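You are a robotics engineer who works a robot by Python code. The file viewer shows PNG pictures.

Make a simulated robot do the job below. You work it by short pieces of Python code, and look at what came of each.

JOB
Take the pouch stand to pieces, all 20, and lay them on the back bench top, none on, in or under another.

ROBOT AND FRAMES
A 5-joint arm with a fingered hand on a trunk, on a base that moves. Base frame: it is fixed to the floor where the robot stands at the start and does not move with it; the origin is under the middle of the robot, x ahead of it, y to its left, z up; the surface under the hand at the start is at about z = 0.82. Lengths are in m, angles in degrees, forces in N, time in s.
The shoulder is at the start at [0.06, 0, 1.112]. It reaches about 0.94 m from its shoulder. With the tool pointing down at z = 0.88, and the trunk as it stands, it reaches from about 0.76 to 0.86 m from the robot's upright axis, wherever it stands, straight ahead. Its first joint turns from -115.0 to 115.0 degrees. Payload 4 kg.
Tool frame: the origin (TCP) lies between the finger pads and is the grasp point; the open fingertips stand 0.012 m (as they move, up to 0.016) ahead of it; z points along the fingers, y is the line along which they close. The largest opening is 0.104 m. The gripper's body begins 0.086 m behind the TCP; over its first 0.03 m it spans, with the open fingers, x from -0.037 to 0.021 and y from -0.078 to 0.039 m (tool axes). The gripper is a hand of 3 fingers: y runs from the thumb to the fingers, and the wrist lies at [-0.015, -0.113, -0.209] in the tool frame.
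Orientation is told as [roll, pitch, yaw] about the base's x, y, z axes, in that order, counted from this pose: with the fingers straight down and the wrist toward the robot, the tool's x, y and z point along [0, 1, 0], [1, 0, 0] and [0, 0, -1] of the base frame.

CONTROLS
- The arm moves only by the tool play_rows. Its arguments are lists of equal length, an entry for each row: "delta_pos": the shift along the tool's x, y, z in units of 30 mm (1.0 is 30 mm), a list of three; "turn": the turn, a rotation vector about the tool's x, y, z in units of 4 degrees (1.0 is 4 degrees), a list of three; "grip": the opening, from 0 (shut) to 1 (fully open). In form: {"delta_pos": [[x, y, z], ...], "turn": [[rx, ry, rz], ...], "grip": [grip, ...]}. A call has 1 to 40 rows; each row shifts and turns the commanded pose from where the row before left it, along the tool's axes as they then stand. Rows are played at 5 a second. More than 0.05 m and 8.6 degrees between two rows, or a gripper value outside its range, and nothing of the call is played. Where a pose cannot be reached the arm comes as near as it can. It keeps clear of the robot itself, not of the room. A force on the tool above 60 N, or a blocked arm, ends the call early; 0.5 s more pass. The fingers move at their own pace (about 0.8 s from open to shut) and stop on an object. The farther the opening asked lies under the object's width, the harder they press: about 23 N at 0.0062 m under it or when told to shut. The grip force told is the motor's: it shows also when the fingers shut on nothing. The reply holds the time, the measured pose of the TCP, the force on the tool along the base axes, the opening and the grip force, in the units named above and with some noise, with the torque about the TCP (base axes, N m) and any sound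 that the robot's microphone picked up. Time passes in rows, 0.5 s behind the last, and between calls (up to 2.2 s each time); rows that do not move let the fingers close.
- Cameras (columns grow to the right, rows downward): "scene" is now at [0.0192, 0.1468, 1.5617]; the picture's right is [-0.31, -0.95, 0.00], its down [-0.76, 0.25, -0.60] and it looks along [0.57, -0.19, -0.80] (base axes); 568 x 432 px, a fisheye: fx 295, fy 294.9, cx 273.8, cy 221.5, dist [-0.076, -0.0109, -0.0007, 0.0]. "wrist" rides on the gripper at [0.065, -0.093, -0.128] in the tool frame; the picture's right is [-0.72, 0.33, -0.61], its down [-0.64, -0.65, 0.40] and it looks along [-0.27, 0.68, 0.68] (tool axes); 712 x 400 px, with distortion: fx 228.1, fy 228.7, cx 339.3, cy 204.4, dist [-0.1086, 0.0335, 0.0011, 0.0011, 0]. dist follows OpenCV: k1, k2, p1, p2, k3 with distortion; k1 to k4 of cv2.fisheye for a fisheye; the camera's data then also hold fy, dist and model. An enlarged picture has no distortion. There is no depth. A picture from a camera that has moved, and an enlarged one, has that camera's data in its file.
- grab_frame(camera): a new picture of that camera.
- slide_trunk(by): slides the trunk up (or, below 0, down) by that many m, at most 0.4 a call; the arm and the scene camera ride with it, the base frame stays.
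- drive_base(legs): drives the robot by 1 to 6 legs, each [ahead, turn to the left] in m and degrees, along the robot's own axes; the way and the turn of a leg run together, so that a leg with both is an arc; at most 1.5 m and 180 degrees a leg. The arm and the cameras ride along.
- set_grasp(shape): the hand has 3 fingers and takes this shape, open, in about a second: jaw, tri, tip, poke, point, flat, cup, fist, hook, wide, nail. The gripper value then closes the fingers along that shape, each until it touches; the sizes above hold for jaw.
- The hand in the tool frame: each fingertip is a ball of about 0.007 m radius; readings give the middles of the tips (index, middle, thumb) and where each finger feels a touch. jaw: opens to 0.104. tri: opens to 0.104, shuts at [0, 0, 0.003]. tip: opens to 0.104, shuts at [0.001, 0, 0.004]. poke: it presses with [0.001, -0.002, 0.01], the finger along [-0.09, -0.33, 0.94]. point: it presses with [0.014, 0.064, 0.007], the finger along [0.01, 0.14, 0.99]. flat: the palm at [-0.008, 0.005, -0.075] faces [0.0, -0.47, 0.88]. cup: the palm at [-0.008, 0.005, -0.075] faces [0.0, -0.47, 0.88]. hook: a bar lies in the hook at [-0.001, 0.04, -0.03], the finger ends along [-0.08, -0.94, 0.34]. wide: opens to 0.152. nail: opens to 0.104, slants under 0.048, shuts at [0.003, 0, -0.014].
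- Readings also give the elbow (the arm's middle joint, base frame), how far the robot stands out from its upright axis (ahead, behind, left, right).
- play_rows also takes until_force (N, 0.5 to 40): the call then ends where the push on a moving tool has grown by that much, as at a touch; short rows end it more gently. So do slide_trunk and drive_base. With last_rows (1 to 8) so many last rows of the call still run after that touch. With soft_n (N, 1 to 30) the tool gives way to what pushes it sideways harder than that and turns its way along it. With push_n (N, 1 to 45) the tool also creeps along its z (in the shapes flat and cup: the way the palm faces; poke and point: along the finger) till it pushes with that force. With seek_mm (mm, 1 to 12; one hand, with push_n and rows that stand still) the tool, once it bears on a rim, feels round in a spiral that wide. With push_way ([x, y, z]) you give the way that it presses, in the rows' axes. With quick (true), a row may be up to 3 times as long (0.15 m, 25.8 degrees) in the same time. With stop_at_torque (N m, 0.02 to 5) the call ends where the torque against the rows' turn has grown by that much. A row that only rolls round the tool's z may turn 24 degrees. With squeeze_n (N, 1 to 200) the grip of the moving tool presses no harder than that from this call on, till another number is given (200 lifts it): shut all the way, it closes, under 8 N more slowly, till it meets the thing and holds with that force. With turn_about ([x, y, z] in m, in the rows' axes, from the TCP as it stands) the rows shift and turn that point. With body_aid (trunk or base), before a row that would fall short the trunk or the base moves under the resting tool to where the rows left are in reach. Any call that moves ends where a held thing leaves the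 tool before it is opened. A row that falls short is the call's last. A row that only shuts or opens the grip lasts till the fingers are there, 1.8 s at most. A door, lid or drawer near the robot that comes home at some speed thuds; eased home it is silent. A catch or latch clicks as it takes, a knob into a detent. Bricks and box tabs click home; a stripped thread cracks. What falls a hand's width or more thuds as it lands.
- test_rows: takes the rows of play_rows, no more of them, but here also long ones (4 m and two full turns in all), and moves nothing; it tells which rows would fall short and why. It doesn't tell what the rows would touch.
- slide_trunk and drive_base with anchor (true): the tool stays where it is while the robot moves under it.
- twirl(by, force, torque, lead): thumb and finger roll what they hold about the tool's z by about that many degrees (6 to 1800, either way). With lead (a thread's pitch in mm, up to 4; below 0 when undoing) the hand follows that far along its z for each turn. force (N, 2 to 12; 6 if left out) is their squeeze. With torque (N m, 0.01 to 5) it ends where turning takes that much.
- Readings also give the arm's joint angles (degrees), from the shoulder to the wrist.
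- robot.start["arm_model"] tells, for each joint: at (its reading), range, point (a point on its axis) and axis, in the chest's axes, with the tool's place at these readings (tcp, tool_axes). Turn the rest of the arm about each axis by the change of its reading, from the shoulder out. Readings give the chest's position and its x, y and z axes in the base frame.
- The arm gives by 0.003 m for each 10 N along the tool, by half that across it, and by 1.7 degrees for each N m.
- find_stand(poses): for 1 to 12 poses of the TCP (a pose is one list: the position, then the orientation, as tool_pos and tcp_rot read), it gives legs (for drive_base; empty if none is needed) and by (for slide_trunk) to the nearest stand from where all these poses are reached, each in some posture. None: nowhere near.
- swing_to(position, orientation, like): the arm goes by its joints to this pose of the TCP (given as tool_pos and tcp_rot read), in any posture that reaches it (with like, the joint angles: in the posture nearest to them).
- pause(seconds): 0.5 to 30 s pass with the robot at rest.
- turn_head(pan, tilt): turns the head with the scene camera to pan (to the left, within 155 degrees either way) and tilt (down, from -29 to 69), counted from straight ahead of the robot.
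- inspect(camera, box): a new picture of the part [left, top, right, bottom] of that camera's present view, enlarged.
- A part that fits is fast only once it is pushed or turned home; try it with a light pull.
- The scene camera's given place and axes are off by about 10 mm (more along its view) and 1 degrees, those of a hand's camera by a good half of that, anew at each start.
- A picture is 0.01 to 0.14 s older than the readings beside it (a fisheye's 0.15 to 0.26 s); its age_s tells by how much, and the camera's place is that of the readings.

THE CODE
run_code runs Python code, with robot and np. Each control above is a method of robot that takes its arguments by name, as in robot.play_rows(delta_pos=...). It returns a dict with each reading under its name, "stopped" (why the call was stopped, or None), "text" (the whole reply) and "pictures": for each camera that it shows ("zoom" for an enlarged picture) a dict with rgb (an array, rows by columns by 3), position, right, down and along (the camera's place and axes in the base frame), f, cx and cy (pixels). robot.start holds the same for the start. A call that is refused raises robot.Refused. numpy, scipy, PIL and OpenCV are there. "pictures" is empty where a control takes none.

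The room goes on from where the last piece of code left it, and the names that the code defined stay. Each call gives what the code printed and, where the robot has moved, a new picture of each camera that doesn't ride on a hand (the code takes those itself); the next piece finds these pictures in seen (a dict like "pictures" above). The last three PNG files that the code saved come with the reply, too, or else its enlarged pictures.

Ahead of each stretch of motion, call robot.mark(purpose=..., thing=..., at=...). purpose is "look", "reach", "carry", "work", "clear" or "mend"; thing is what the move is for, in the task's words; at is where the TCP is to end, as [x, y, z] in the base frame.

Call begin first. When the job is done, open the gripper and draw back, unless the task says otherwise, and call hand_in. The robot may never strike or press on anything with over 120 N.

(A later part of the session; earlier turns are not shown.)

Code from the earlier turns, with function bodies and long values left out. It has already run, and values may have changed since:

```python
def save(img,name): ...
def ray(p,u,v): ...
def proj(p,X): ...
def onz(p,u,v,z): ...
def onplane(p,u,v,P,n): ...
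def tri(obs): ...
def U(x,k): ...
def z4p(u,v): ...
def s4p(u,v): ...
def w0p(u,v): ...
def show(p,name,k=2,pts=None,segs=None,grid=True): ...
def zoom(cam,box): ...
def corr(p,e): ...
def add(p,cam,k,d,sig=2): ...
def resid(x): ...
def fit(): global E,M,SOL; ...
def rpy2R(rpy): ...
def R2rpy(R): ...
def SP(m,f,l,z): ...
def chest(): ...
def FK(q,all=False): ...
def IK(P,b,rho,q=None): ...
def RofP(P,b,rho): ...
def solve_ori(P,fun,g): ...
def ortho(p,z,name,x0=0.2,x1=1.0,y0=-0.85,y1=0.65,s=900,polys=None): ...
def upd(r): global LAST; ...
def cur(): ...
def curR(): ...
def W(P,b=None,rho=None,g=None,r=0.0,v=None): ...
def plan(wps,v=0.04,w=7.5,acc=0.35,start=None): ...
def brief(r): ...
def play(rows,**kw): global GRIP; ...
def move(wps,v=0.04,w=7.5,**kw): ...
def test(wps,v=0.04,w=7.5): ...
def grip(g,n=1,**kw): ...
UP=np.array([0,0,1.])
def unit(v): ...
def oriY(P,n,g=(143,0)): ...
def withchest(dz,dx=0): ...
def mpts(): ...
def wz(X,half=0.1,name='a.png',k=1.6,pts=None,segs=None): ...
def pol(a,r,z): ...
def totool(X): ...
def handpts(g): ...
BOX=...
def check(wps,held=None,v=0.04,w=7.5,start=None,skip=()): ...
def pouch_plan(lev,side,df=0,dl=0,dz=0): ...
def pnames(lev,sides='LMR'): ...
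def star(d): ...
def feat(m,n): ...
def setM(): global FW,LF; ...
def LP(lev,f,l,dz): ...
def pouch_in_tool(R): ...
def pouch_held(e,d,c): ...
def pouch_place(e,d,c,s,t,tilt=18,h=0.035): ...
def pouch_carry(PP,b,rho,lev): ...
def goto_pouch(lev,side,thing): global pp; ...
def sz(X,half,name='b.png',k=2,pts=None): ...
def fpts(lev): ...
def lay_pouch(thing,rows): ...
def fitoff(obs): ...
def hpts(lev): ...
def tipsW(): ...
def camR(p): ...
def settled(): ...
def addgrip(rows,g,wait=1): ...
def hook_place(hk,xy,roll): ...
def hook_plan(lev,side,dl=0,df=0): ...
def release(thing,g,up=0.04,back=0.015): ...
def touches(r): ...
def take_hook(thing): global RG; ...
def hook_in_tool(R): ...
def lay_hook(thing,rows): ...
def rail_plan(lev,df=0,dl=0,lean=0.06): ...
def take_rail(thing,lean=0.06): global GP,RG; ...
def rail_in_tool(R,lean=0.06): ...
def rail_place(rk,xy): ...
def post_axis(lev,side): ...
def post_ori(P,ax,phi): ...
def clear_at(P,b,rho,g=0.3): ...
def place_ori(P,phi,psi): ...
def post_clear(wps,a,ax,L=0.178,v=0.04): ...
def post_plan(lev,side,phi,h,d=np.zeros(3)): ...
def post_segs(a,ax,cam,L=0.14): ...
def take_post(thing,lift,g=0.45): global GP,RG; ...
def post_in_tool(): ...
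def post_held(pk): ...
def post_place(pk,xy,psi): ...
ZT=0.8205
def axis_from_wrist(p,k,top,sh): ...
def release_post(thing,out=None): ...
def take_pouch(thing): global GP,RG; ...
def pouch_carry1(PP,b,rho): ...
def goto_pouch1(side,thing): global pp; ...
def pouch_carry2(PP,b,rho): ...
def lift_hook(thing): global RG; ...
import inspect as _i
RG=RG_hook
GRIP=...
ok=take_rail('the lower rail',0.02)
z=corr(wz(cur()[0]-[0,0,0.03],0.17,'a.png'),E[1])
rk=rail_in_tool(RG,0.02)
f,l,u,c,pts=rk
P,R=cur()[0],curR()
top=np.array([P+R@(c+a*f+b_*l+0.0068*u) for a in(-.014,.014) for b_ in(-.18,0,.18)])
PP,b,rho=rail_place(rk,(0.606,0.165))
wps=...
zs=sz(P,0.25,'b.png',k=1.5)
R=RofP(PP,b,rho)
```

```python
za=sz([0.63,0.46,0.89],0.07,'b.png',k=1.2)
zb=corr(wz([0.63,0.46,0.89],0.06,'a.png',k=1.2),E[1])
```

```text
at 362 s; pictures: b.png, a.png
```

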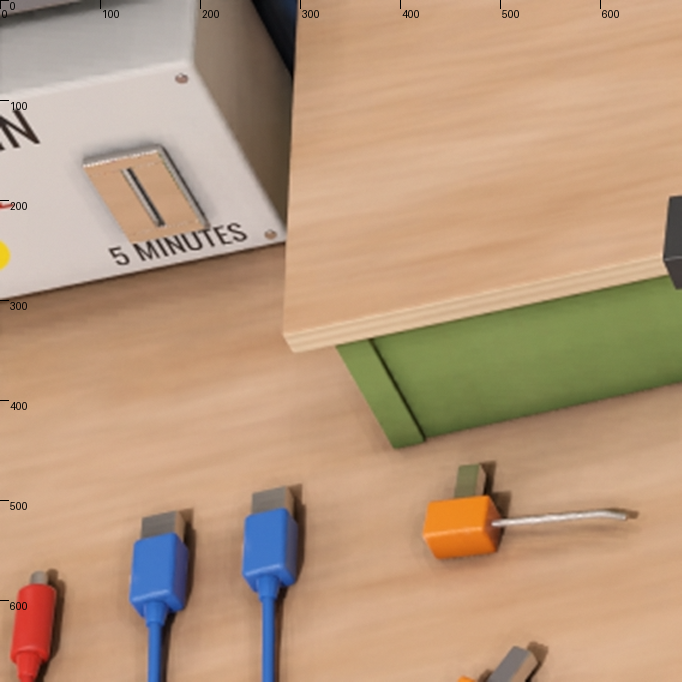

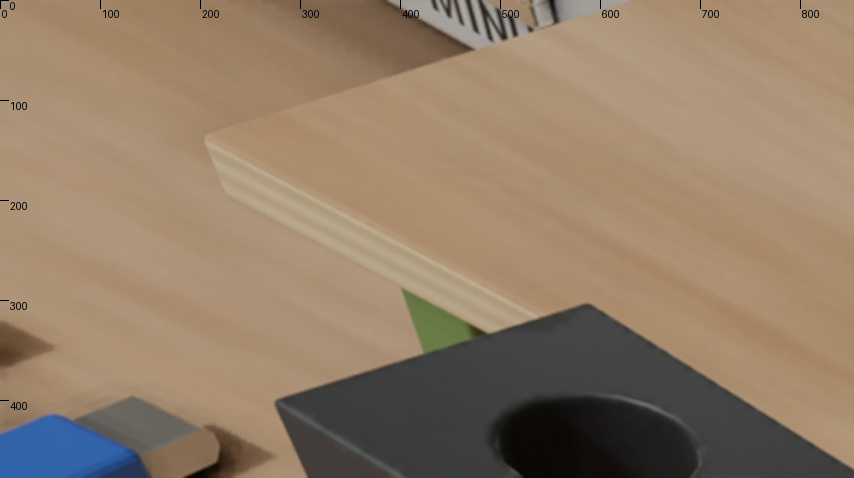

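```python
X,e=tri([(za,U(283,1.2),U(333,1.2)),(zb,U(204,1.2),U(138,1.2))]); print(X,e)
X2,e=tri([(za,U(294,1.2),U(351,1.2)),(zb,U(226,1.2),U(192,1.2))]); print(X2,e)
print(onz(za,U(660,1.2),U(255,1.2),X[2]), onz(zb,U(540,1.2),U(318,1.2),X[2]))
zc=corr(wz([0.65,0.16,0.9],0.08,'a.png',k=1.4),E[1])
# earlier wrist picture points (right corner of the riser), from the scene map
print(onz(za,U(393,1.2),U(447,1.2),ZT),onz(za,U(680,1.2),U(383,1.2),ZT))
```

```text
[0.6182 0.4642 0.9115] [0.00014589110229251023, 0.00014589110229217645]
[0.6179 0.464  0.9019] [7.399172281838006e-05, 7.399172281840917e-05]
[0.6276 0.3363 0.9115] [0.6214 0.4135 0.9115]
[0.6358 0.4589 0.8205] [0.6444 0.3525 0.8205]
at 362 s; pictures: a.png
```

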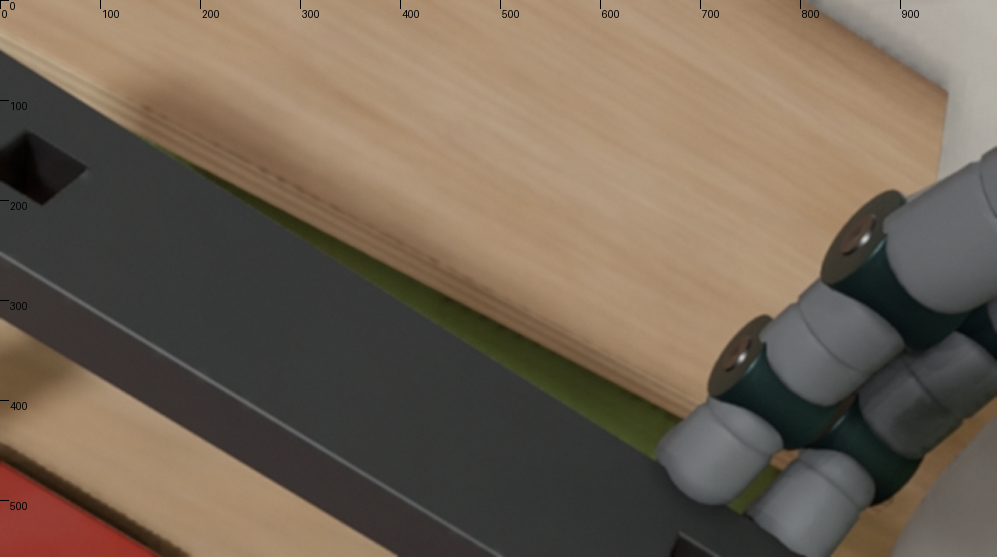

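```python
del BOX['riser'], BOX['riserR']
for i,(y0,y1) in enumerate([(0.01,0.1),(0.1,0.19),(0.19,0.28),(0.28,0.36),(0.36,0.47)]):
    xe=0.6182+0.08*(0.464-y1); BOX[f'rb{i}']=([xe,y0,0.9],[0.9,y1,0.9115]); BOX[f'rg{i}']=([xe+0.017,y0,0.8],[0.9,y1,0.9])
BOX['base']=([0.385,0.19,0.8],[0.572,0.31,0.829]); BOX['baseR']=([0.385,-0.065,0.8],[0.567,0.19,0.829])
def rail_place2(rk,xy,tilt):
    f,l,u,c,pts=rk; P=np.array([xy[0],xy[1],ZT+0.012])
    b,rho=solve_ori(P,lambda R:[(R@f)[2]-np.sin(np.radians(tilt)),(R@l)[2]],(135,18)); R=RofP(P,b,rho); off=R@c
    P=np.array([xy[0]-off[0],xy[1]-off[1],ZT-(pts@R.T)[:,2].min()]); print('place',P,b,rho,'ends',P+R@(c+.18*l),P+R@(c-.18*l)); return P,b,rho
PP,b,rho=rail_place2(rk,(0.599,0.162),8)
P=cur()[0]
wps=[W(P+[0.03,0.012,0.008],r=0.02,v=0.03),W([PP[0]-0.012,PP[1]-0.004,1.0],b,rho,r=0.035,v=0.04),W(PP+[-0.007,0,0.05],b,rho,r=0.02,v=0.035),W(PP+0.014*UP,b,rho,v=0.02)]
rows=check(wps,pts,v=0.04)
R=RofP(PP,b,rho); H=handpts(0.34); print(np.c_[PP+H[:,:3]@R.T,H[:,3]].round(3))
```

```text
place [0.6001 0.1624 0.8353] 133.7664995847984 14.586286621477935 ends [0.5956 0.342  0.8292] [ 0.6024 -0.018   0.8292]
9 rows [-13.  17. 104. -21.  15.] [-11.  51. 120.   4.  17.] {'hand-table': (0.017, 9), 'hand-base': (0.031, 9), 'hand-rb0': (0.036, 9), 'hand-rb1': (0.014, 8), 'hand-rg1': (0.029, 9), 'hand-rb2': (0.022, 8), 'hand-rg2': (0.032, 9), 'hand-baseR': (0.023, 9), 'held-table': (0.014, 9), 'held-base': (0.013, 9), 'held-postL1': (0.008, 0), 'held-postR1': (0.009, 0), 'held-rb0': (0.038, 6), 'held-rg0': (0.048, 9), 'held-rb1': (0.033, 6), 'held-rg1': (0.042, 9), 'held-rb2': (0.028, 6), 'held-rg2': (0.037, 9), 'held-rb3': (0.023, 6), 'held-rg3': (0.032, 9), 'held-rb4': (0.024, 6), 'held-rg4': (0.03, 9), 'held-baseR': (0.019, 9)}
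[[0.625 0.17  0.836 0.007]
 [0.628 0.167 0.853 0.008]
 [0.628 0.164 0.877 0.009]
 [0.616 0.156 0.922 0.012]
 [0.626 0.153 0.833 0.007]
 [0.629 0.149 0.849 0.008]
 [0.629 0.142 0.872 0.009]
 [0.617 0.131 0.917 0.012]
 [0.575 0.162 0.829 0.007]
 [0.565 0.158 0.85  0.009]
 [0.551 0.151 0.883 0.014]
 [0.542 0.135 0.925 0.03 ]
 [0.592 0.136 0.932 0.03 ]
 [0.522 0.12  0.96  0.048]
 [0.461 0.106 1.02  0.06 ]
 [0.488 0.2   0.959 0.028]
 [0.467 0.206 0.979 0.025]]
at 362 s; pictures: none, as the robot has not moved
```

```python
PP,b,rho=rail_place2(rk,(0.6005,0.162),8)
wps=[W(P+[0.03,0.012,0.008],r=0.02,v=0.03),W([PP[0]-0.012,PP[1]-0.004,1.0],b,rho,r=0.035,v=0.035),W(PP+[-0.007,0,0.05],b,rho,r=0.02,v=0.03),W(PP+0.014*UP,b,rho,v=0.015)]
rows=check(wps,pts,v=0.04)
robot.mark(purpose='carry',thing='the lower rail',at=list(PP))
r=play(rows)
z=corr(wz(PP,0.2,'a.png'),E[1]); zs=sz(PP,0.25,'b.png',k=1.5)
```

```text
place [0.6016 0.1624 0.8353] 133.76649889205373 14.586290802141026 ends [0.5972 0.342  0.8292] [ 0.6038 -0.018   0.8292]
10 rows [-13.  17. 103. -21.  15.] [-11.  51. 120.   4.  17.] {'hand-table': (0.017, 10), 'hand-base': (0.032, 10), 'hand-rb0': (0.035, 10), 'hand-rb1': (0.013, 9), 'hand-rg1': (0.027, 10), 'hand-rb2': (0.021, 9), 'hand-rg2': (0.031, 10), 'hand-baseR': (0.025, 10), 'held-table': (0.014, 10), 'held-base': (0.014, 10), 'held-postL1': (0.008, 0), 'held-postR1': (0.009, 0), 'held-rb0': (0.038, 6), 'held-rg0': (0.046, 10), 'held-rb1': (0.033, 7), 'held-rg1': (0.041, 10), 'held-rb2': (0.027, 6), 'held-rg2': (0.035, 10), 'held-rb3': (0.023, 7), 'held-rg3': (0.03, 10), 'held-rb4': (0.024, 7), 'held-rg4': (0.029, 10), 'held-baseR': (0.021, 10)}
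t 364.4 P [0.5997, 0.1568, 0.8471] b,rho [133.1  14.6] F [-9.3, -4.3, -5.8] T [0.3, -0.27, -0.34] w 0.0174 gf 13.8 tips [[0.0064, 0.0135, 0.004], [-0.011, 0.0128, 0.0039], [0.0022, -0.0216, 0.0032]] stop None ['touch: [[0.0062, 0.0098, 0.0042], [-0.0096, 0.0467, -0.0469], [0.0005, -0.0172, 0.0027]]', "joints allow a turn about the tool's z of: [0.0, 0.0]"]
at 364 s; pictures: scene, a.png, b.png
```

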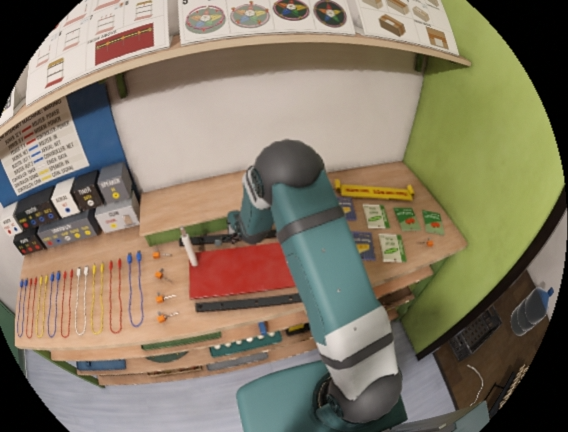

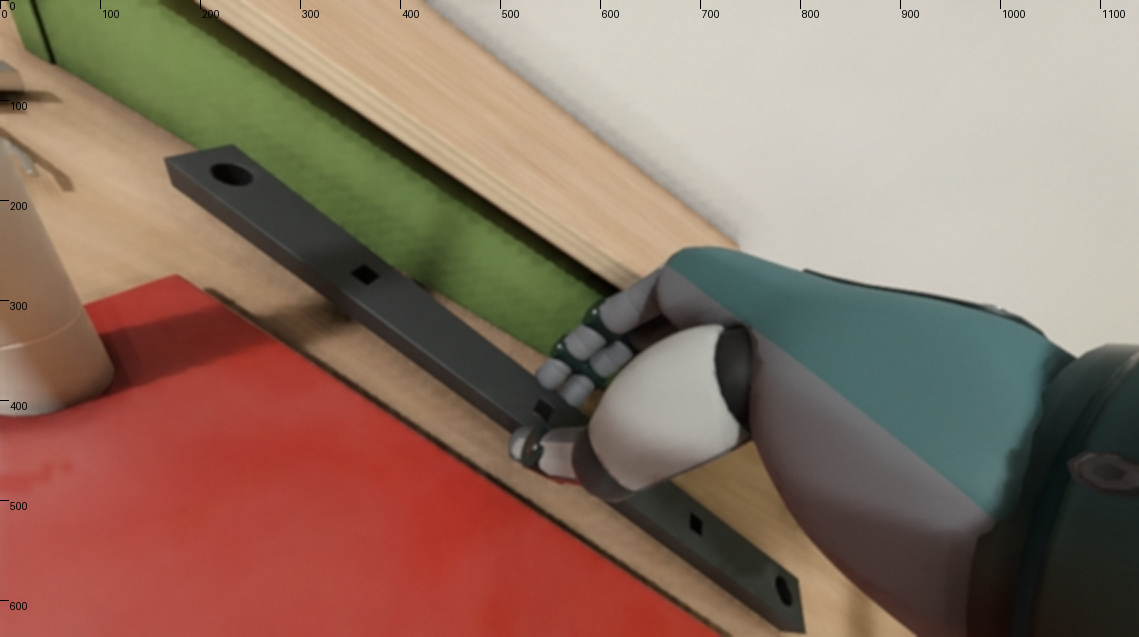

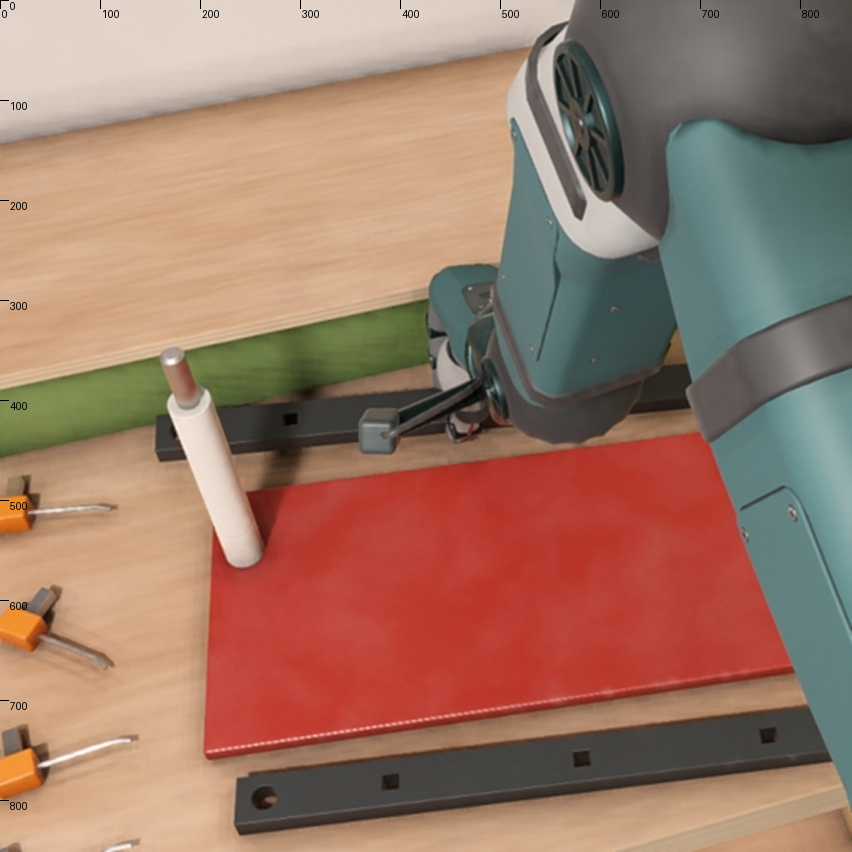

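```python
P,R=cur()[0],curR(); print(P+R@[-0.0096,0.0467,-0.0469])
for n,(a,b_) in dict(FL=((166,158),(156,441)),RL=((235,146),(156,415)),hole=((365,273),(290,419))).items():
    print(n,tri([(z,U(a[0],1.6),U(a[1],1.6)),(zs,U(b_[0],1.5),U(b_[1],1.5))]))
for n,(u_,v_,h) in dict(FR=(769,600,0.846),RR=(799,579,0.85),FLb=(175,186,0.834),baseL=(178,274,0.829),baseM=(715,635,0.829)).items(): print('w',n,onz(z,U(u_,1.6),U(v_,1.6),h).round(4))
zc=corr(wz(P+[0.02,0,0.03],0.06,'a.png',k=1.5),E[1])
```

```text
[0.6392 0.1389 0.898 ]
FL (array([0.5966, 0.3343, 0.8587]), [0.0020162314310817413, 0.0020162314310814998])
RL (array([0.6214, 0.3352, 0.8574]), [0.00042347652094132653, 0.0004234765209413173])
hole (array([0.6004, 0.255 , 0.8578]), [0.0003842234881420133, 0.0003842234881417785])
w FR [0.5779 0.0172 0.846 ]
w RR [ 0.595  -0.0047  0.85  ]
w FLb [0.6047 0.3463 0.834 ]
w baseL [0.5739 0.3096 0.829 ]
w baseM [0.5589 0.0363 0.829 ]
at 364 s; pictures: a.png
```

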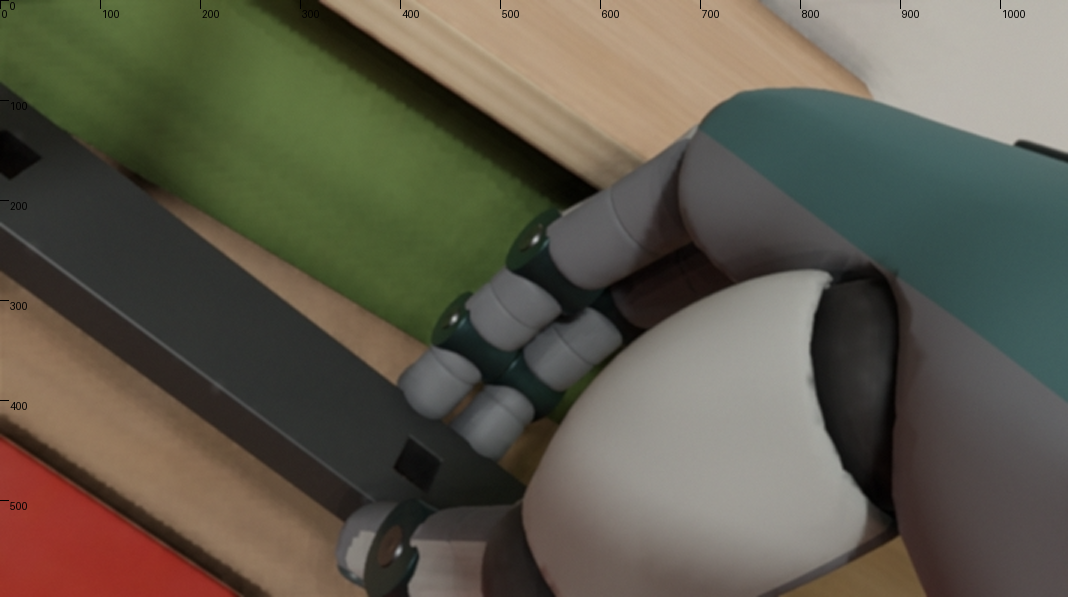

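```python
robot.mark(purpose='mend',thing='the lower rail: ease the knuckle off the riser',at=list(PP+[-0.004,0,0.009]))
st=(PP+0.014*UP,b,rho)
r=play(plan([W(PP+[-0.004,0,0.009],b,rho)],v=0.005,start=st)[0])
z=corr(wz(PP,0.2,'a.png'),E[1])
```

```text
t 365.6 P [0.5976, 0.1637, 0.8447] b,rho [133.7  14.8] F [0.4, 0.4, -1.7] T [0.06, -0.05, -0.02] w 0.0181 gf 14.1 tips [[0.0064, 0.0135, 0.004], [-0.0112, 0.0142, 0.0035], [0.0007, -0.0228, 0.0028]] stop None ['touch: [[0.0058, 0.0087, 0.0052], [-0.0093, 0.0087, 0.0038], [0.001, -0.0167, 0.0033]]', "joints allow a turn about the tool's z of: [0.0, 0.0]"]
at 366 s; pictures: scene, a.png
```

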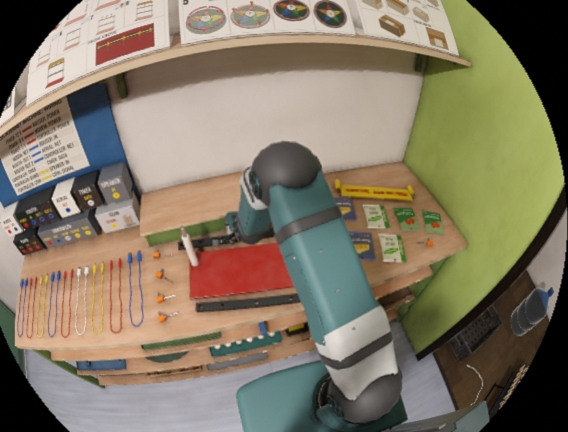

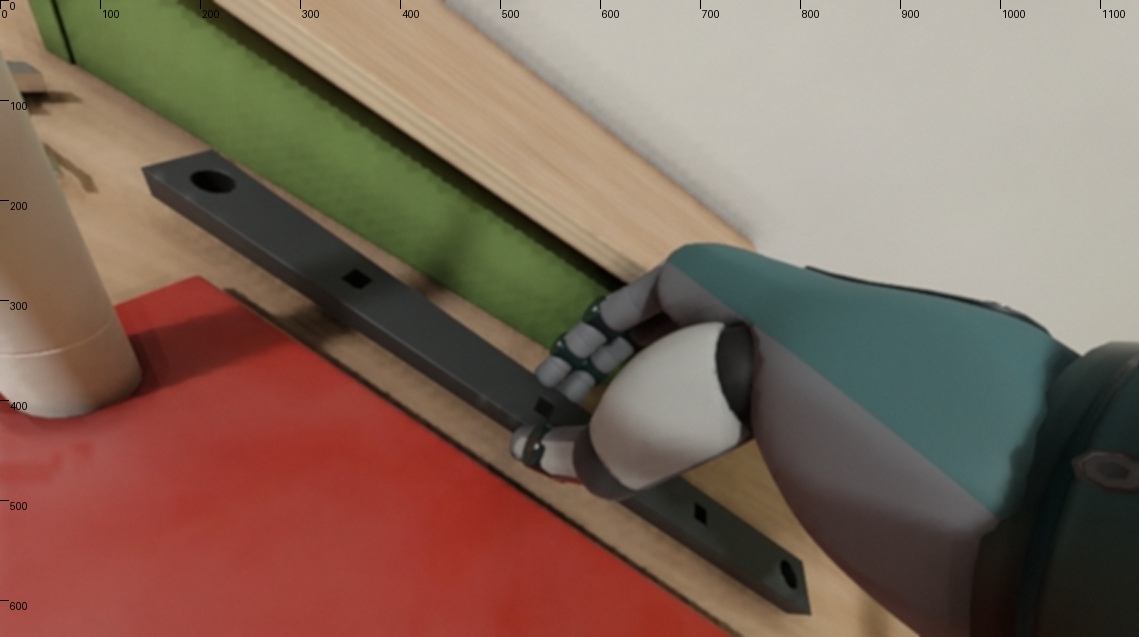

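```python
zs=sz([0.59,0.28,0.84],0.09,'b.png',k=1.3)
print(onz(z,U(142,1.6),U(168,1.6),0.853),onz(z,U(142,1.6),U(168,1.6),0.845),onz(z,U(213,1.6),U(151,1.6),0.853))
for h in (0.835,0.845): print(onz(z,U(779,1.6),U(581,1.6),h),onz(z,U(802,1.6),U(561,1.6),h+.003))
```

```text
[0.5841 0.3399 0.853 ] [0.59   0.3493 0.845 ] [0.6108 0.3424 0.853 ]
[ 0.5961 -0.0003  0.835 ] [ 0.6145 -0.0211  0.838 ]
[0.5888 0.0146 0.845 ] [ 0.6057 -0.0043  0.848 ]
at 366 s; pictures: b.png
```

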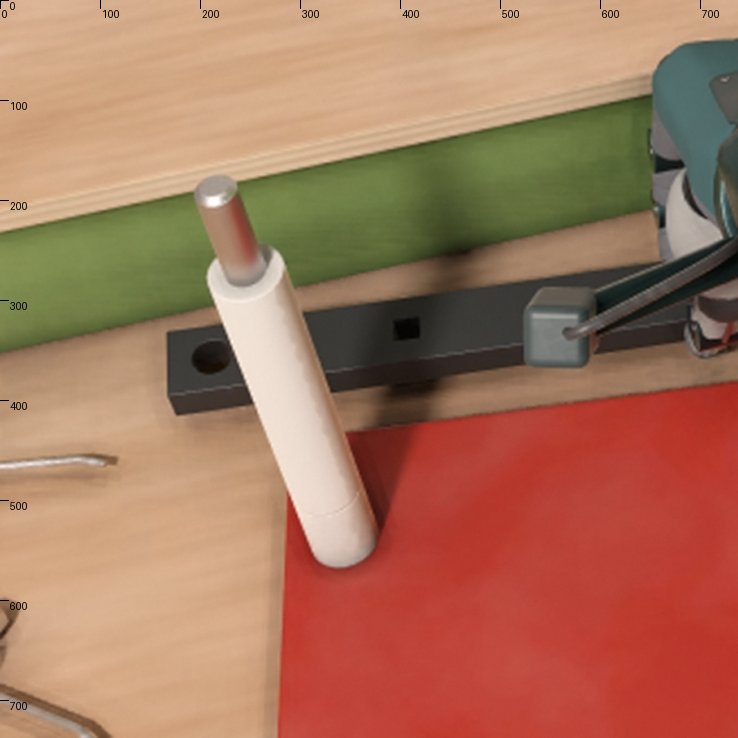

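```python
robot.mark(purpose='carry',thing='the lower rail',at=list(PP+[-0.004,0,-0.002]))
st=(PP+[-0.004,0,0.009],b,rho)
r=play(plan([W(PP+[-0.0035,0,-0.003],b,rho)],v=0.004,start=st)[0],until_force=3)
z=corr(wz(PP,0.2,'a.png'),E[1])
```

```text
t 367.4 P [0.5998, 0.1645, 0.8362] b,rho [133.9  14.8] F [-0.4, -0.7, -0.6] T [-0.01, -0.02, 0.0] w 0.0204 gf 14.2 tips [[0.0061, 0.015, 0.0041], [-0.0114, 0.0149, 0.004], [0.0025, -0.0217, 0.0035]] stop stopped in row 6: the force on the tool changed by as much as was asked; the commanded pose now lies on the row's line, as far along as the tool got ['touch: [[0.0056, 0.0099, 0.0034], [-0.0102, 0.0096, 0.0031], [0.0014, -0.0166, 0.0029]]', "joints allow a turn about the tool's z of: [0.0, 0.0]", "stopped in row 6: the force on the tool changed by as much as was asked; the commanded pose now lies on the row's line, as far along as the tool got"]
at 367 s; pictures: scene, a.png
```

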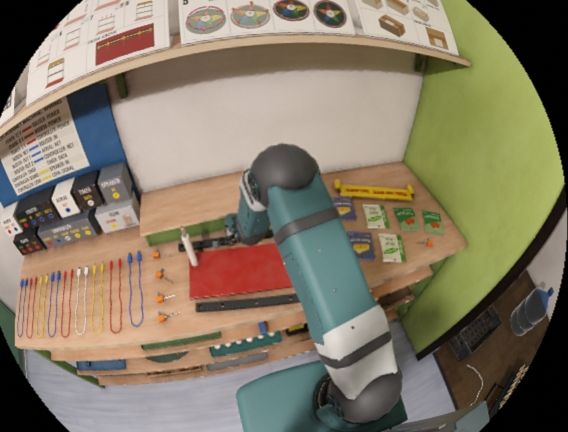

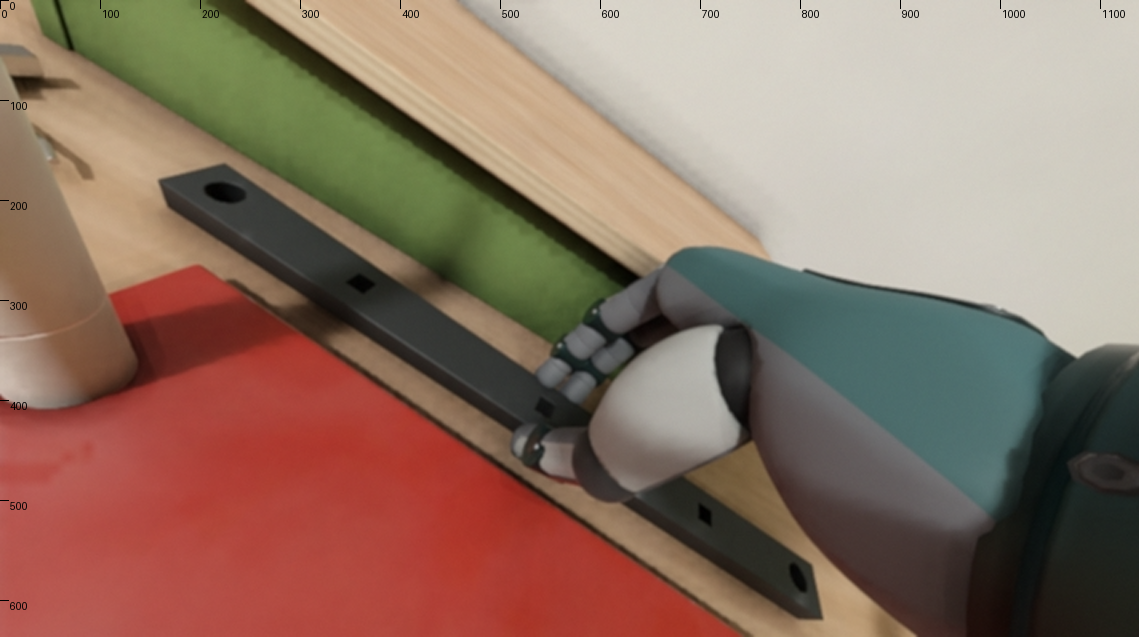

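```python
P,b0,r0=cur()
sp=post_plan(1,'R',58,0.08); G=sp['G']; Rg=sp['R']; print(G,Rg.round(3),sp['a'],sp['ax'])
A=G[0]-0.05*Rg[:,2]
w_clear=[W(P+[-0.0015,0,0.007],b0-4,r0,g=0.33,r=0.004,v=0.006),W(P+[-0.022,-0.004,0.028],b0-7,r0+1,g=0.33,v=0.02)]
w_reach=[W([0.50,0.11,0.90],122,32,g=0.4,r=0.05,v=0.045),W(A+[-0.015,0.03,0.012],G[1],G[2]-4,g=0.5,r=0.025,v=0.04),W(A,G[1],G[2],g=0.5,v=0.02)]
g_=GRIP; GRIP=0.33
BOX['railB']=([0.584,-0.017,0.8],[0.617,0.345,0.834])
w_clear[-1]['r']=0.01
rows=check(w_clear+w_reach,v=0.045); post_clear(w_clear+w_reach,sp['a'],sp['ax'])
rr,X,Q,Rs=plan(w_clear+w_reach,0.045)
for x,R in list(zip(X,Rs))[:8]:
    k=x[:3]+R@[-0.0096,0.050,-0.045]; k2=x[:3]+R@[-0.0096,0.046,-0.06]; print(x.round(3),k.round(3),k2.round(3))
GRIP=g_
RG_=RG; RG=Rg; pk=post_in_tool(); PQ=post_place(pk,(0.635,-0.12),5); RG=RG_
```

```text
(array([ 0.5119, -0.0435,  0.9113]), np.float64(113.57040900340523), np.float64(69.34129713196828)) [[ 0.426  0.537  0.729]
 [ 0.289 -0.844  0.453]
 [ 0.858  0.018 -0.514]] [ 0.5144 -0.0424  0.8294] [-0.0251  0.0049  0.9997]
14 rows [-13.  38. 102. -71.  15.] [ 13.  53. 146. -22.  69.] {'hand-table': (0.002, 0), 'hand-base': (0.019, 1), 'hand-postL1': (0.049, 0), 'hand-postR1': (-0.001, 11), 'hand-rb0': (0.033, 0), 'hand-rg0': (0.048, 0), 'hand-rb1': (0.012, 0), 'hand-rg1': (0.02, 0), 'hand-rb2': (0.022, 1), 'hand-rg2': (0.022, 0), 'hand-baseR': (0.001, 0), 'hand-railB': (0.001, 0)}
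post clearance [0.087 0.088 0.092 0.096 0.088 0.081 0.062 0.045 0.034 0.018 0.01  0.003
 0.013 0.026 0.033]
[  0.6     0.164   0.836 133.9    14.8     0.33 ] [0.644 0.148 0.885] [0.638 0.145 0.899]
[  0.599   0.164   0.84  131.541  14.801   0.33 ] [0.641 0.147 0.891] [0.634 0.144 0.905]
[  0.59    0.163   0.852 128.691  15.203   0.33 ] [0.63  0.145 0.904] [0.622 0.141 0.917]
[  0.574   0.158   0.866 126.677  16.715   0.334] [0.611 0.137 0.919] [0.604 0.134 0.932]
[  0.549   0.142   0.877 125.098  21.759   0.356] [0.584 0.115 0.929] [0.576 0.111 0.941]
[  0.522   0.122   0.89  123.307  27.771   0.381] [0.554 0.088 0.939] [0.545 0.083 0.951]
[  0.504   0.101   0.901 121.701  33.508   0.402] [0.532 0.06  0.947] [0.522 0.055 0.959]
[  0.492   0.079   0.91  120.232  39.04    0.421] [0.515 0.031 0.953] [0.505 0.026 0.964]
place (array([  9.,  56.,  94., -14., -50.]), np.True_, {'hand-table': -0.003, 'hand-postR1': -0.031, 'arm-postR1': -0.03}) 136.6442372042961 -50.261620540657674 [ 0.635  -0.12    0.8331] ends [ 0.6746 -0.192   0.8315] [ 0.5886 -0.0362  0.8315]
at 367 s; pictures: none, as the robot has not moved
```

```python
def pclr(X,Rs,a,ax,L=0.185):
    m=[]
    for x,R in zip(X,Rs):
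        H=handpts(x[5]); H=np.vstack([H,[[0.008,0.037+0.3*(H[0,1]-0.023),-0.046,0.012],[-0.012,0.037+0.3*(H[0,1]-0.023),-0.046,0.012]]])
        p=x[:3]+H[:,:3]@R.T-a; t=np.clip(p@ax,0,L); m.append((np.linalg.norm(p-t[:,None]*ax,axis=1)-H[:,3]-0.011).min())
    return np.array(m)
g_=GRIP; GRIP=0.33
A=G[0]-0.04*Rg[:,2]-0.012*UP
res=[]
for x1,y1,z1,b1,r1 in [(0.445,0.03,0.875,130,40),(0.44,0.02,0.87,135,40),(0.44,0.02,0.87,128,50),(0.45,0.04,0.87,130,35),(0.435,0.01,0.865,135,45)]:
  for x2,y2,z2,b2,r2 in [(0.455,-0.045,0.885,124,58),(0.45,-0.04,0.88,128,55),(0.46,-0.05,0.89,120,62)]:
    wr=[W([x1,y1,z1],b1,r1,g=0.33,r=0.04,v=0.045),W([x2,y2,z2],b2,r2,g=0.38,r=0.02,v=0.035),W(A,G[1],G[2],g=0.5,v=0.02)]
    try:
        rr,X,Q,Rs=plan(w_clear+wr,0.045); m=pclr(X,Rs,sp['a'],sp['ax']); res.append((m.min(),Q[:,2].max(),len(X),wr)); print((x1,y1,z1,b1,r1),(x2,y2,z2,b2,r2),m.min().round(3),Q[:,2].max().round(1),len(X))
    except Exception as e: print('x',str(e)[:60])
GRIP=g_
```

```text
(0.445, 0.03, 0.875, 130, 40) (0.455, -0.045, 0.885, 124, 58) 0.019 142.0 16
(0.445, 0.03, 0.875, 130, 40) (0.45, -0.04, 0.88, 128, 55) 0.02 141.8 16
(0.445, 0.03, 0.875, 130, 40) (0.46, -0.05, 0.89, 120, 62) 0.018 142.1 16
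(0.44, 0.02, 0.87, 135, 40) (0.455, -0.045, 0.885, 124, 58) 0.02 141.9 16
(0.44, 0.02, 0.87, 135, 40) (0.45, -0.04, 0.88, 128, 55) 0.02 141.7 16
(0.44, 0.02, 0.87, 135, 40) (0.46, -0.05, 0.89, 120, 62) 0.019 142.0 16
(0.44, 0.02, 0.87, 128, 50) (0.455, -0.045, 0.885, 124, 58) 0.02 142.3 16
(0.44, 0.02, 0.87, 128, 50) (0.45, -0.04, 0.88, 128, 55) 0.02 142.3 16
(0.44, 0.02, 0.87, 128, 50) (0.46, -0.05, 0.89, 120, 62) 0.019 142.5 16
(0.45, 0.04, 0.87, 130, 35) (0.455, -0.045, 0.885, 124, 58) 0.018 141.8 16
(0.45, 0.04, 0.87, 130, 35) (0.45, -0.04, 0.88, 128, 55) 0.02 141.7 16
(0.45, 0.04, 0.87, 130, 35) (0.46, -0.05, 0.89, 120, 62) 0.015 141.8 16
(0.435, 0.01, 0.865, 135, 45) (0.455, -0.045, 0.885, 124, 58) 0.021 142.0 16
(0.435, 0.01, 0.865, 135, 45) (0.45, -0.04, 0.88, 128, 55) 0.02 141.7 16
(0.435, 0.01, 0.865, 135, 45) (0.46, -0.05, 0.89, 120, 62) 0.02 142.2 16
at 367 s; pictures: none, as the robot has not moved
```

```python
robot.mark(purpose='clear',thing='the lower rail',at=list(w_clear[-1]['P']))
GRIP=0.33
rows=plan(w_clear,0.02)[0]
for i in range(2):
    for k,val in (('delta_pos',[0,0,0]),('turn',[0,0,0]),('grip',0.33)): rows[k].insert(0,val)
r=play(rows)
if not r['stopped'] and np.linalg.norm(r['force'] if 'force' in r else [0])<4:
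    wr=[W([0.445,0.03,0.875],130,40,g=0.33,r=0.04,v=0.045),W([0.455,-0.045,0.885],124,58,g=0.38,r=0.02,v=0.035),W(A,G[1],G[2],g=0.5,v=0.02)]
    rows=check(wr,v=0.045); rr,X,Q,Rs=plan(wr,0.045); print(pclr(X,Rs,sp['a'],sp['ax']).round(3))
    robot.mark(purpose='reach',thing='the lower right post',at=list(G[0]))
    r=play(rows)
z=corr(wz(G[0],0.12,'a.png',segs=post_segs(sp['a'],sp['ax']) if len(_i.signature(post_segs).parameters)>=2 else None),E[1]); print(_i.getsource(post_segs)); print(list(r.keys()))
```

```text
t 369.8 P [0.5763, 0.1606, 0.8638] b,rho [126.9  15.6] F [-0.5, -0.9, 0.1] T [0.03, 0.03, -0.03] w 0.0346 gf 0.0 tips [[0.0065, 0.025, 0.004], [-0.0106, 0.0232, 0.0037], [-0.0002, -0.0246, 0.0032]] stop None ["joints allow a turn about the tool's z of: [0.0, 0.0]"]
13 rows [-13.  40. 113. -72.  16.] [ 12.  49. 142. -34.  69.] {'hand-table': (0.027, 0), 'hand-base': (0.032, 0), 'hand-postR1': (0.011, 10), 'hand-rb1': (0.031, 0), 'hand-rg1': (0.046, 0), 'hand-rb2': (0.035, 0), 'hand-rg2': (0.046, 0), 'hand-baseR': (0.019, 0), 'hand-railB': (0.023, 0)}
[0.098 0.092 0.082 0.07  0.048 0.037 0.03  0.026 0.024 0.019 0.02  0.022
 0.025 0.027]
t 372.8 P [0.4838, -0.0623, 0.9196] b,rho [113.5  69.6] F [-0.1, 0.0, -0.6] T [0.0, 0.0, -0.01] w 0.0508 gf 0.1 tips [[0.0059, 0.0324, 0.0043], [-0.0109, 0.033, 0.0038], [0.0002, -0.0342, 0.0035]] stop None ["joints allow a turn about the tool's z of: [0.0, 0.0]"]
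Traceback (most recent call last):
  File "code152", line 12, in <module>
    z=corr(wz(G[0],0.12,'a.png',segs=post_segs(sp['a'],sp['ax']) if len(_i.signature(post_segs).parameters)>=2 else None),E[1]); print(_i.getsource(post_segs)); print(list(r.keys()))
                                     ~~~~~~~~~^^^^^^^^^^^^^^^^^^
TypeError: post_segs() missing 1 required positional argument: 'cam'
at 373 s; pictures: scene
```

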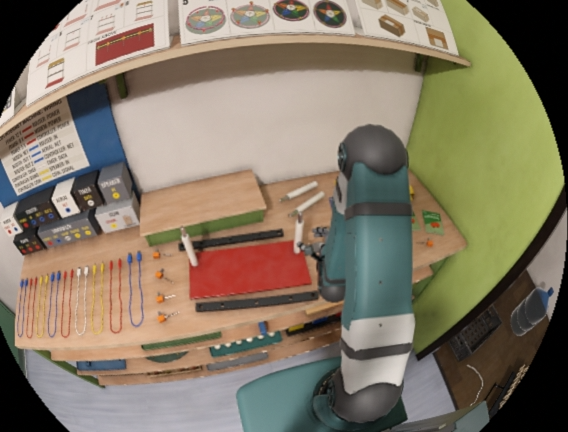

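```python
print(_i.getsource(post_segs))
w=corr(robot.grab_frame(camera='wrist')['pictures']['wrist'],E[1])
show(w,'a.png',k=1.7,segs=post_segs(sp['a'],sp['ax'],w))
zs=sz(G[0]+[0.04,0.03,-0.02],0.2,'b.png',k=1.5); show(zs,'b.png',k=1.5,segs=post_segs(sp['a'],sp['ax'],zs))
```

```text
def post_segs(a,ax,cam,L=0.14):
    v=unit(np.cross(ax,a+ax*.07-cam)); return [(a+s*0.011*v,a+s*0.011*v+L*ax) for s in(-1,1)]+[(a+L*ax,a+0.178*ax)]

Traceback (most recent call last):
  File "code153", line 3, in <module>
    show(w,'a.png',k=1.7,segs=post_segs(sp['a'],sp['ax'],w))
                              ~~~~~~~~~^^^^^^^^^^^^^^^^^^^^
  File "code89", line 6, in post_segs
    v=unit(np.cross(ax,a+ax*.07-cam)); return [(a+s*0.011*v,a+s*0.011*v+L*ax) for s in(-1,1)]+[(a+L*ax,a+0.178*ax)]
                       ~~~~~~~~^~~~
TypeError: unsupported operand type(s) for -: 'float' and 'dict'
at 373 s; pictures: none, as the robot has not moved
```

```python
show(w,'a.png',k=1.7,segs=post_segs(sp['a'],sp['ax'],np.array(w['position'])))
zs=sz(G[0]+[0.04,0.03,-0.02],0.2,'b.png',k=1.5); show(zs,'b.png',k=1.5,segs=post_segs(sp['a'],sp['ax'],np.array(zs['position'])))
```

```text
at 373 s; pictures: a.png, b.png
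```

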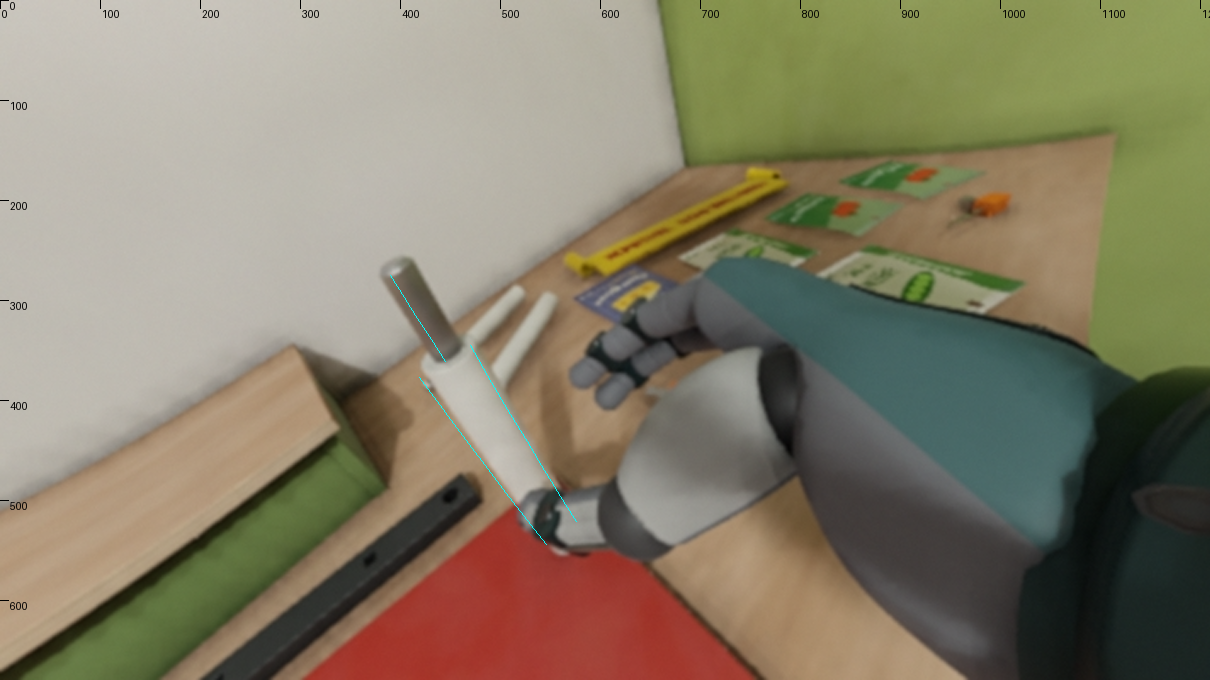

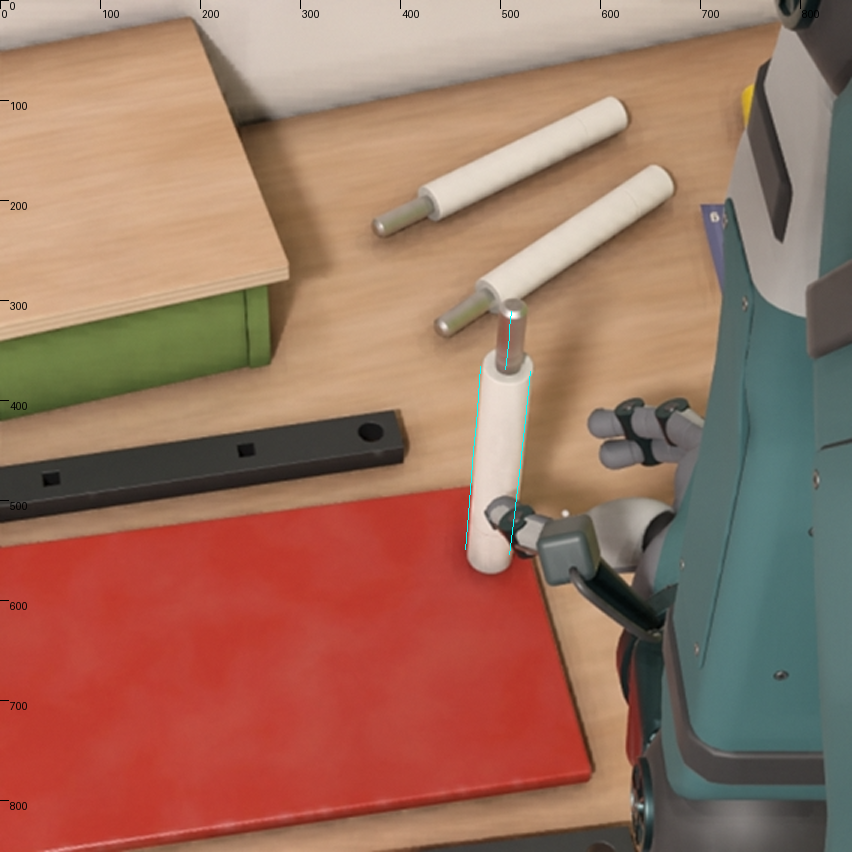

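```python
sp=post_plan(1,'R',58,0.08,d=np.array([0.0008,-0.0008,0]))
ok=take_post('the lower right post',0.042*unit(sp['ax']+UP)); print(ok)
zs=sz(G[0]+[0.0,0.0,0.0],0.14,'b.png',k=1.4)
z=corr(wz(G[0],0.14,'a.png'),E[1])
```

```text
post clearance [0.027 0.024 0.02  0.015 0.013 0.012]
t 375.8 P [0.5115, -0.0438, 0.912] b,rho [113.5  69.6] F [-0.2, 0.3, 0.5] T [0.0, 0.0, -0.02] w 0.0127 gf 9.9 tips [[0.0062, 0.0097, 0.0056], [-0.0112, 0.0133, 0.0036], [0.0001, -0.0185, 0.0033]] stop None ['mean force: [-0.12, 0.09, 0.09]', 'touch: [[0.005, 0.0064, 0.0016], [-0.0106, 0.0065, 0.0046], [-0.0014, -0.0134, 0.0013]]', "joints allow a turn about the tool's z of: [0.0, 0.0]"]
t 378.3 P [0.5121, -0.0451, 0.954] b,rho [113.5  69.6] F [0.3, -0.7, -1.2] T [-0.03, 0.0, 0.01] w 0.0115 gf 10.2 tips [[0.0061, 0.0096, 0.0044], [-0.011, 0.0118, 0.0045], [0.0005, -0.0178, 0.0021]] stop None ['touch: [[0.005, 0.0065, 0.0003], [-0.0116, 0.0072, 0.0028], [-0.0015, -0.0134, 0.0008]]', "joints allow a turn about the tool's z of: [0.0, 0.0]"]
True
at 378 s; pictures: scene, b.png, a.png
```

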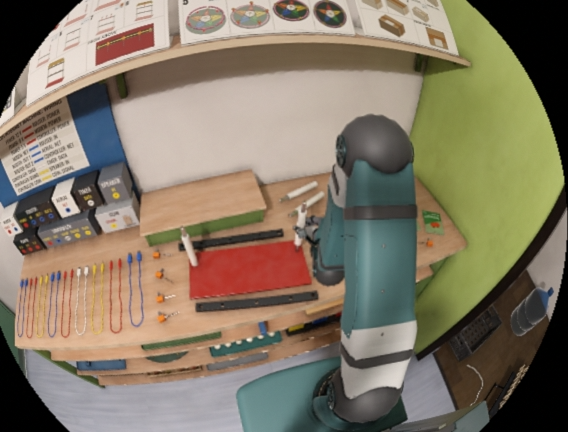

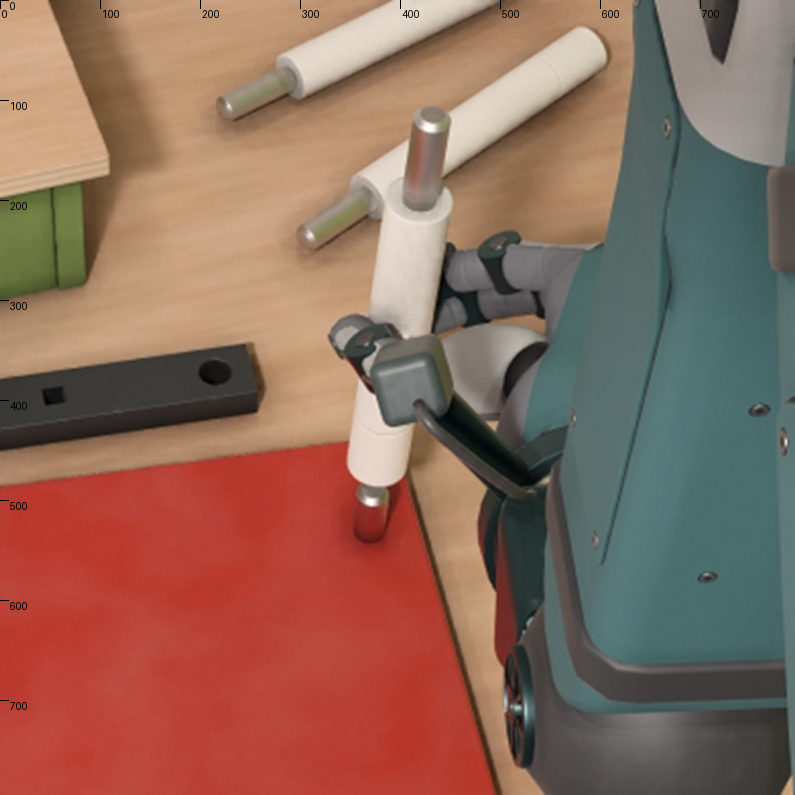

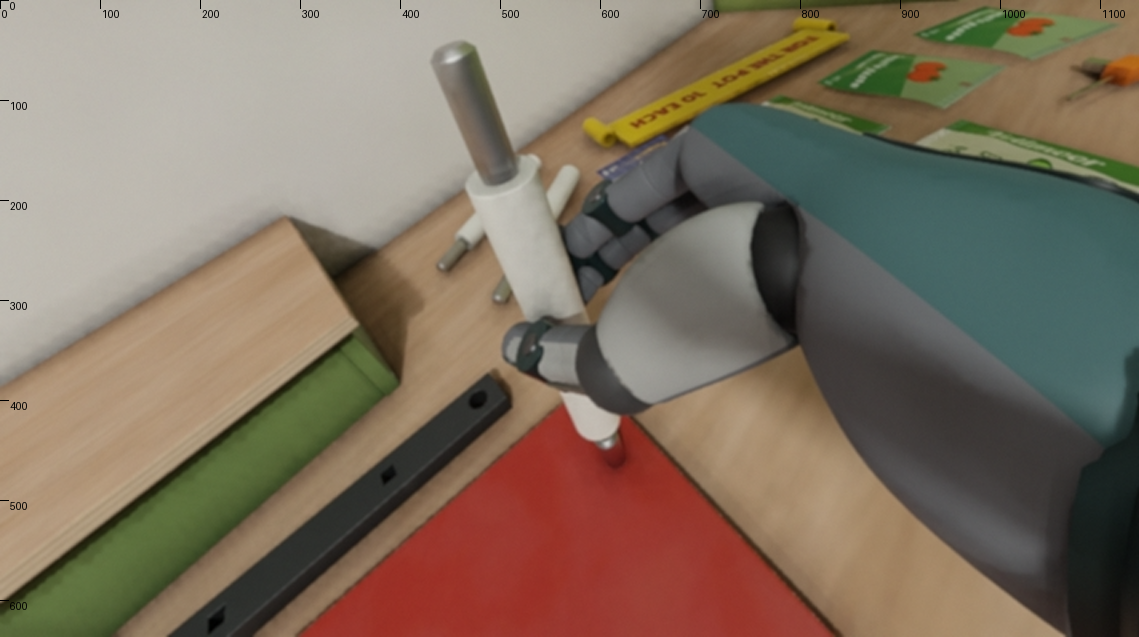

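```python
P,R=cur()[0],curR()
out={}
for n,(a,b_) in dict(pin=((453,51),(432,118)),top=((503,176),(418,200)),bot=((596,427),(378,463))).items():
    X,e=tri([(z,U(a[0],1.6),U(a[1],1.6)),(zs,U(b_[0],1.4),U(b_[1],1.4))]); out[n]=R.T@(X-P); print(n,X,np.round(e,4),out[n].round(4))
pk=post_in_tool(); print(pk)
print(unit(out['bot']-out['pin']), np.linalg.norm(out['bot']-out['pin']))
for n,(u_,v_,h) in dict(railR_rear=(252,344,0.834),railR_front=(259,390,0.834),pin2=(308,240,0.829),basepin=(372,495,0.855)).items(): print(n,onz(zs,U(u_,1.4),U(v_,1.4),h).round(3))
```

```text
pin [ 0.5107 -0.0519  1.0494] [0.0018 0.0018] [ 0.0795  0.0066 -0.0528]
top [ 0.513 -0.051  1.01 ] [0.0019 0.0019] [ 0.0468  0.0064 -0.0306]
bot [ 0.493  -0.0373  0.8983] [0.0005 0.0005] [-0.0538 -0.0178  0.018 ]
(array([-0.8502,  0.    ,  0.5264]), array([-0.001 ,  0.    ,  0.0025]), array([-0.069 ,  0.    ,  0.0446]), array([ 0.0823,  0.    , -0.0491]))
[-0.8717 -0.1598  0.4632] 0.15287368378740204
railR_rear [ 0.61  -0.02   0.834]
railR_front [ 0.586 -0.017  0.834]
pin2 [ 0.665 -0.057  0.829]
basepin [ 0.511 -0.042  0.855]
at 378 s; pictures: none, as the robot has not moved
```

```python
u,c,e0,e1=pk; c2=np.array([-0.001,-0.003,0.0]); pk=(u,c2,c2+0.084*u,c2-0.098*u)
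BOX.pop('postR1',None); BOX['basepinR']=([0.504,-0.05,0.82],[0.519,-0.035,0.856])
BOX['upost2']=([0.66,-0.10,0.8],[0.72,-0.05,0.843]); BOX['hookA']=([0.505,-0.185,0.8],[0.56,-0.105,0.84])
PP,b,rho=post_place(pk,(0.636,-0.119),-7)
held=post_held(pk)
P=cur()[0]
wps=[W(P+[0.02,-0.012,0.012],116,60,r=0.02,v=0.03),W([0.60,-0.10,0.94],135,0,r=0.05,v=0.04),W(PP+[-0.003,0.002,0.045],b,rho+4,r=0.025,v=0.035),W(PP+0.012*UP,b,rho,v=0.018)]
rows=check(wps,held,v=0.04,w=8)
Rp=RofP(PP,b,rho); H=handpts(0.28); print(np.c_[PP+H[:,:3]@Rp.T,H[:,3]].round(3))
```

```text
place (array([ 10.,  57.,  99., -29., -41.]), np.True_, {'hand-table': -0.001, 'hand-baseR': 0.037, 'hand-basepinR': 0.011, 'hand-hookA': 0.026}) 126.90274126763308 -40.81000527161243 [ 0.636  -0.119   0.8313] ends [ 0.6651 -0.1987  0.8315] [ 0.5966 -0.0301  0.8315]
17 rows [  9.  33. 100. -64. -41.] [ 11.  55. 138. -16.  70.] {'hand-table': (0.01, 17), 'hand-baseR': (0.049, 17), 'hand-basepinR': (0.023, 17), 'hand-upost2': (0.01, 17), 'hand-hookA': (0.039, 17), 'held-table': (0.012, 17), 'held-rb0': (0.048, 13), 'held-baseR': (0.024, 17), 'held-railB': (0.013, 17), 'held-basepinR': (0.017, 0), 'held-upost2': (0.025, 17), 'held-hookA': (0.041, 6)}
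[[ 0.655 -0.108  0.827  0.007]
 [ 0.656 -0.098  0.841  0.008]
 [ 0.652 -0.085  0.861  0.009]
 [ 0.635 -0.064  0.9    0.012]
 [ 0.66  -0.122  0.836  0.007]
 [ 0.661 -0.113  0.851  0.008]
 [ 0.658 -0.103  0.873  0.009]
 [ 0.642 -0.085  0.913  0.012]
 [ 0.616 -0.129  0.826  0.007]
 [ 0.602 -0.121  0.844  0.009]
 [ 0.582 -0.11   0.873  0.014]
 [ 0.567 -0.097  0.914  0.03 ]
 [ 0.613 -0.079  0.921  0.03 ]
 [ 0.544 -0.091  0.95   0.048]
 [ 0.475 -0.08   1.002  0.06 ]
 [ 0.496 -0.044  0.894  0.028]
 [ 0.471 -0.032  0.905  0.025]]
at 378 s; pictures: none, as the robot has not moved
```

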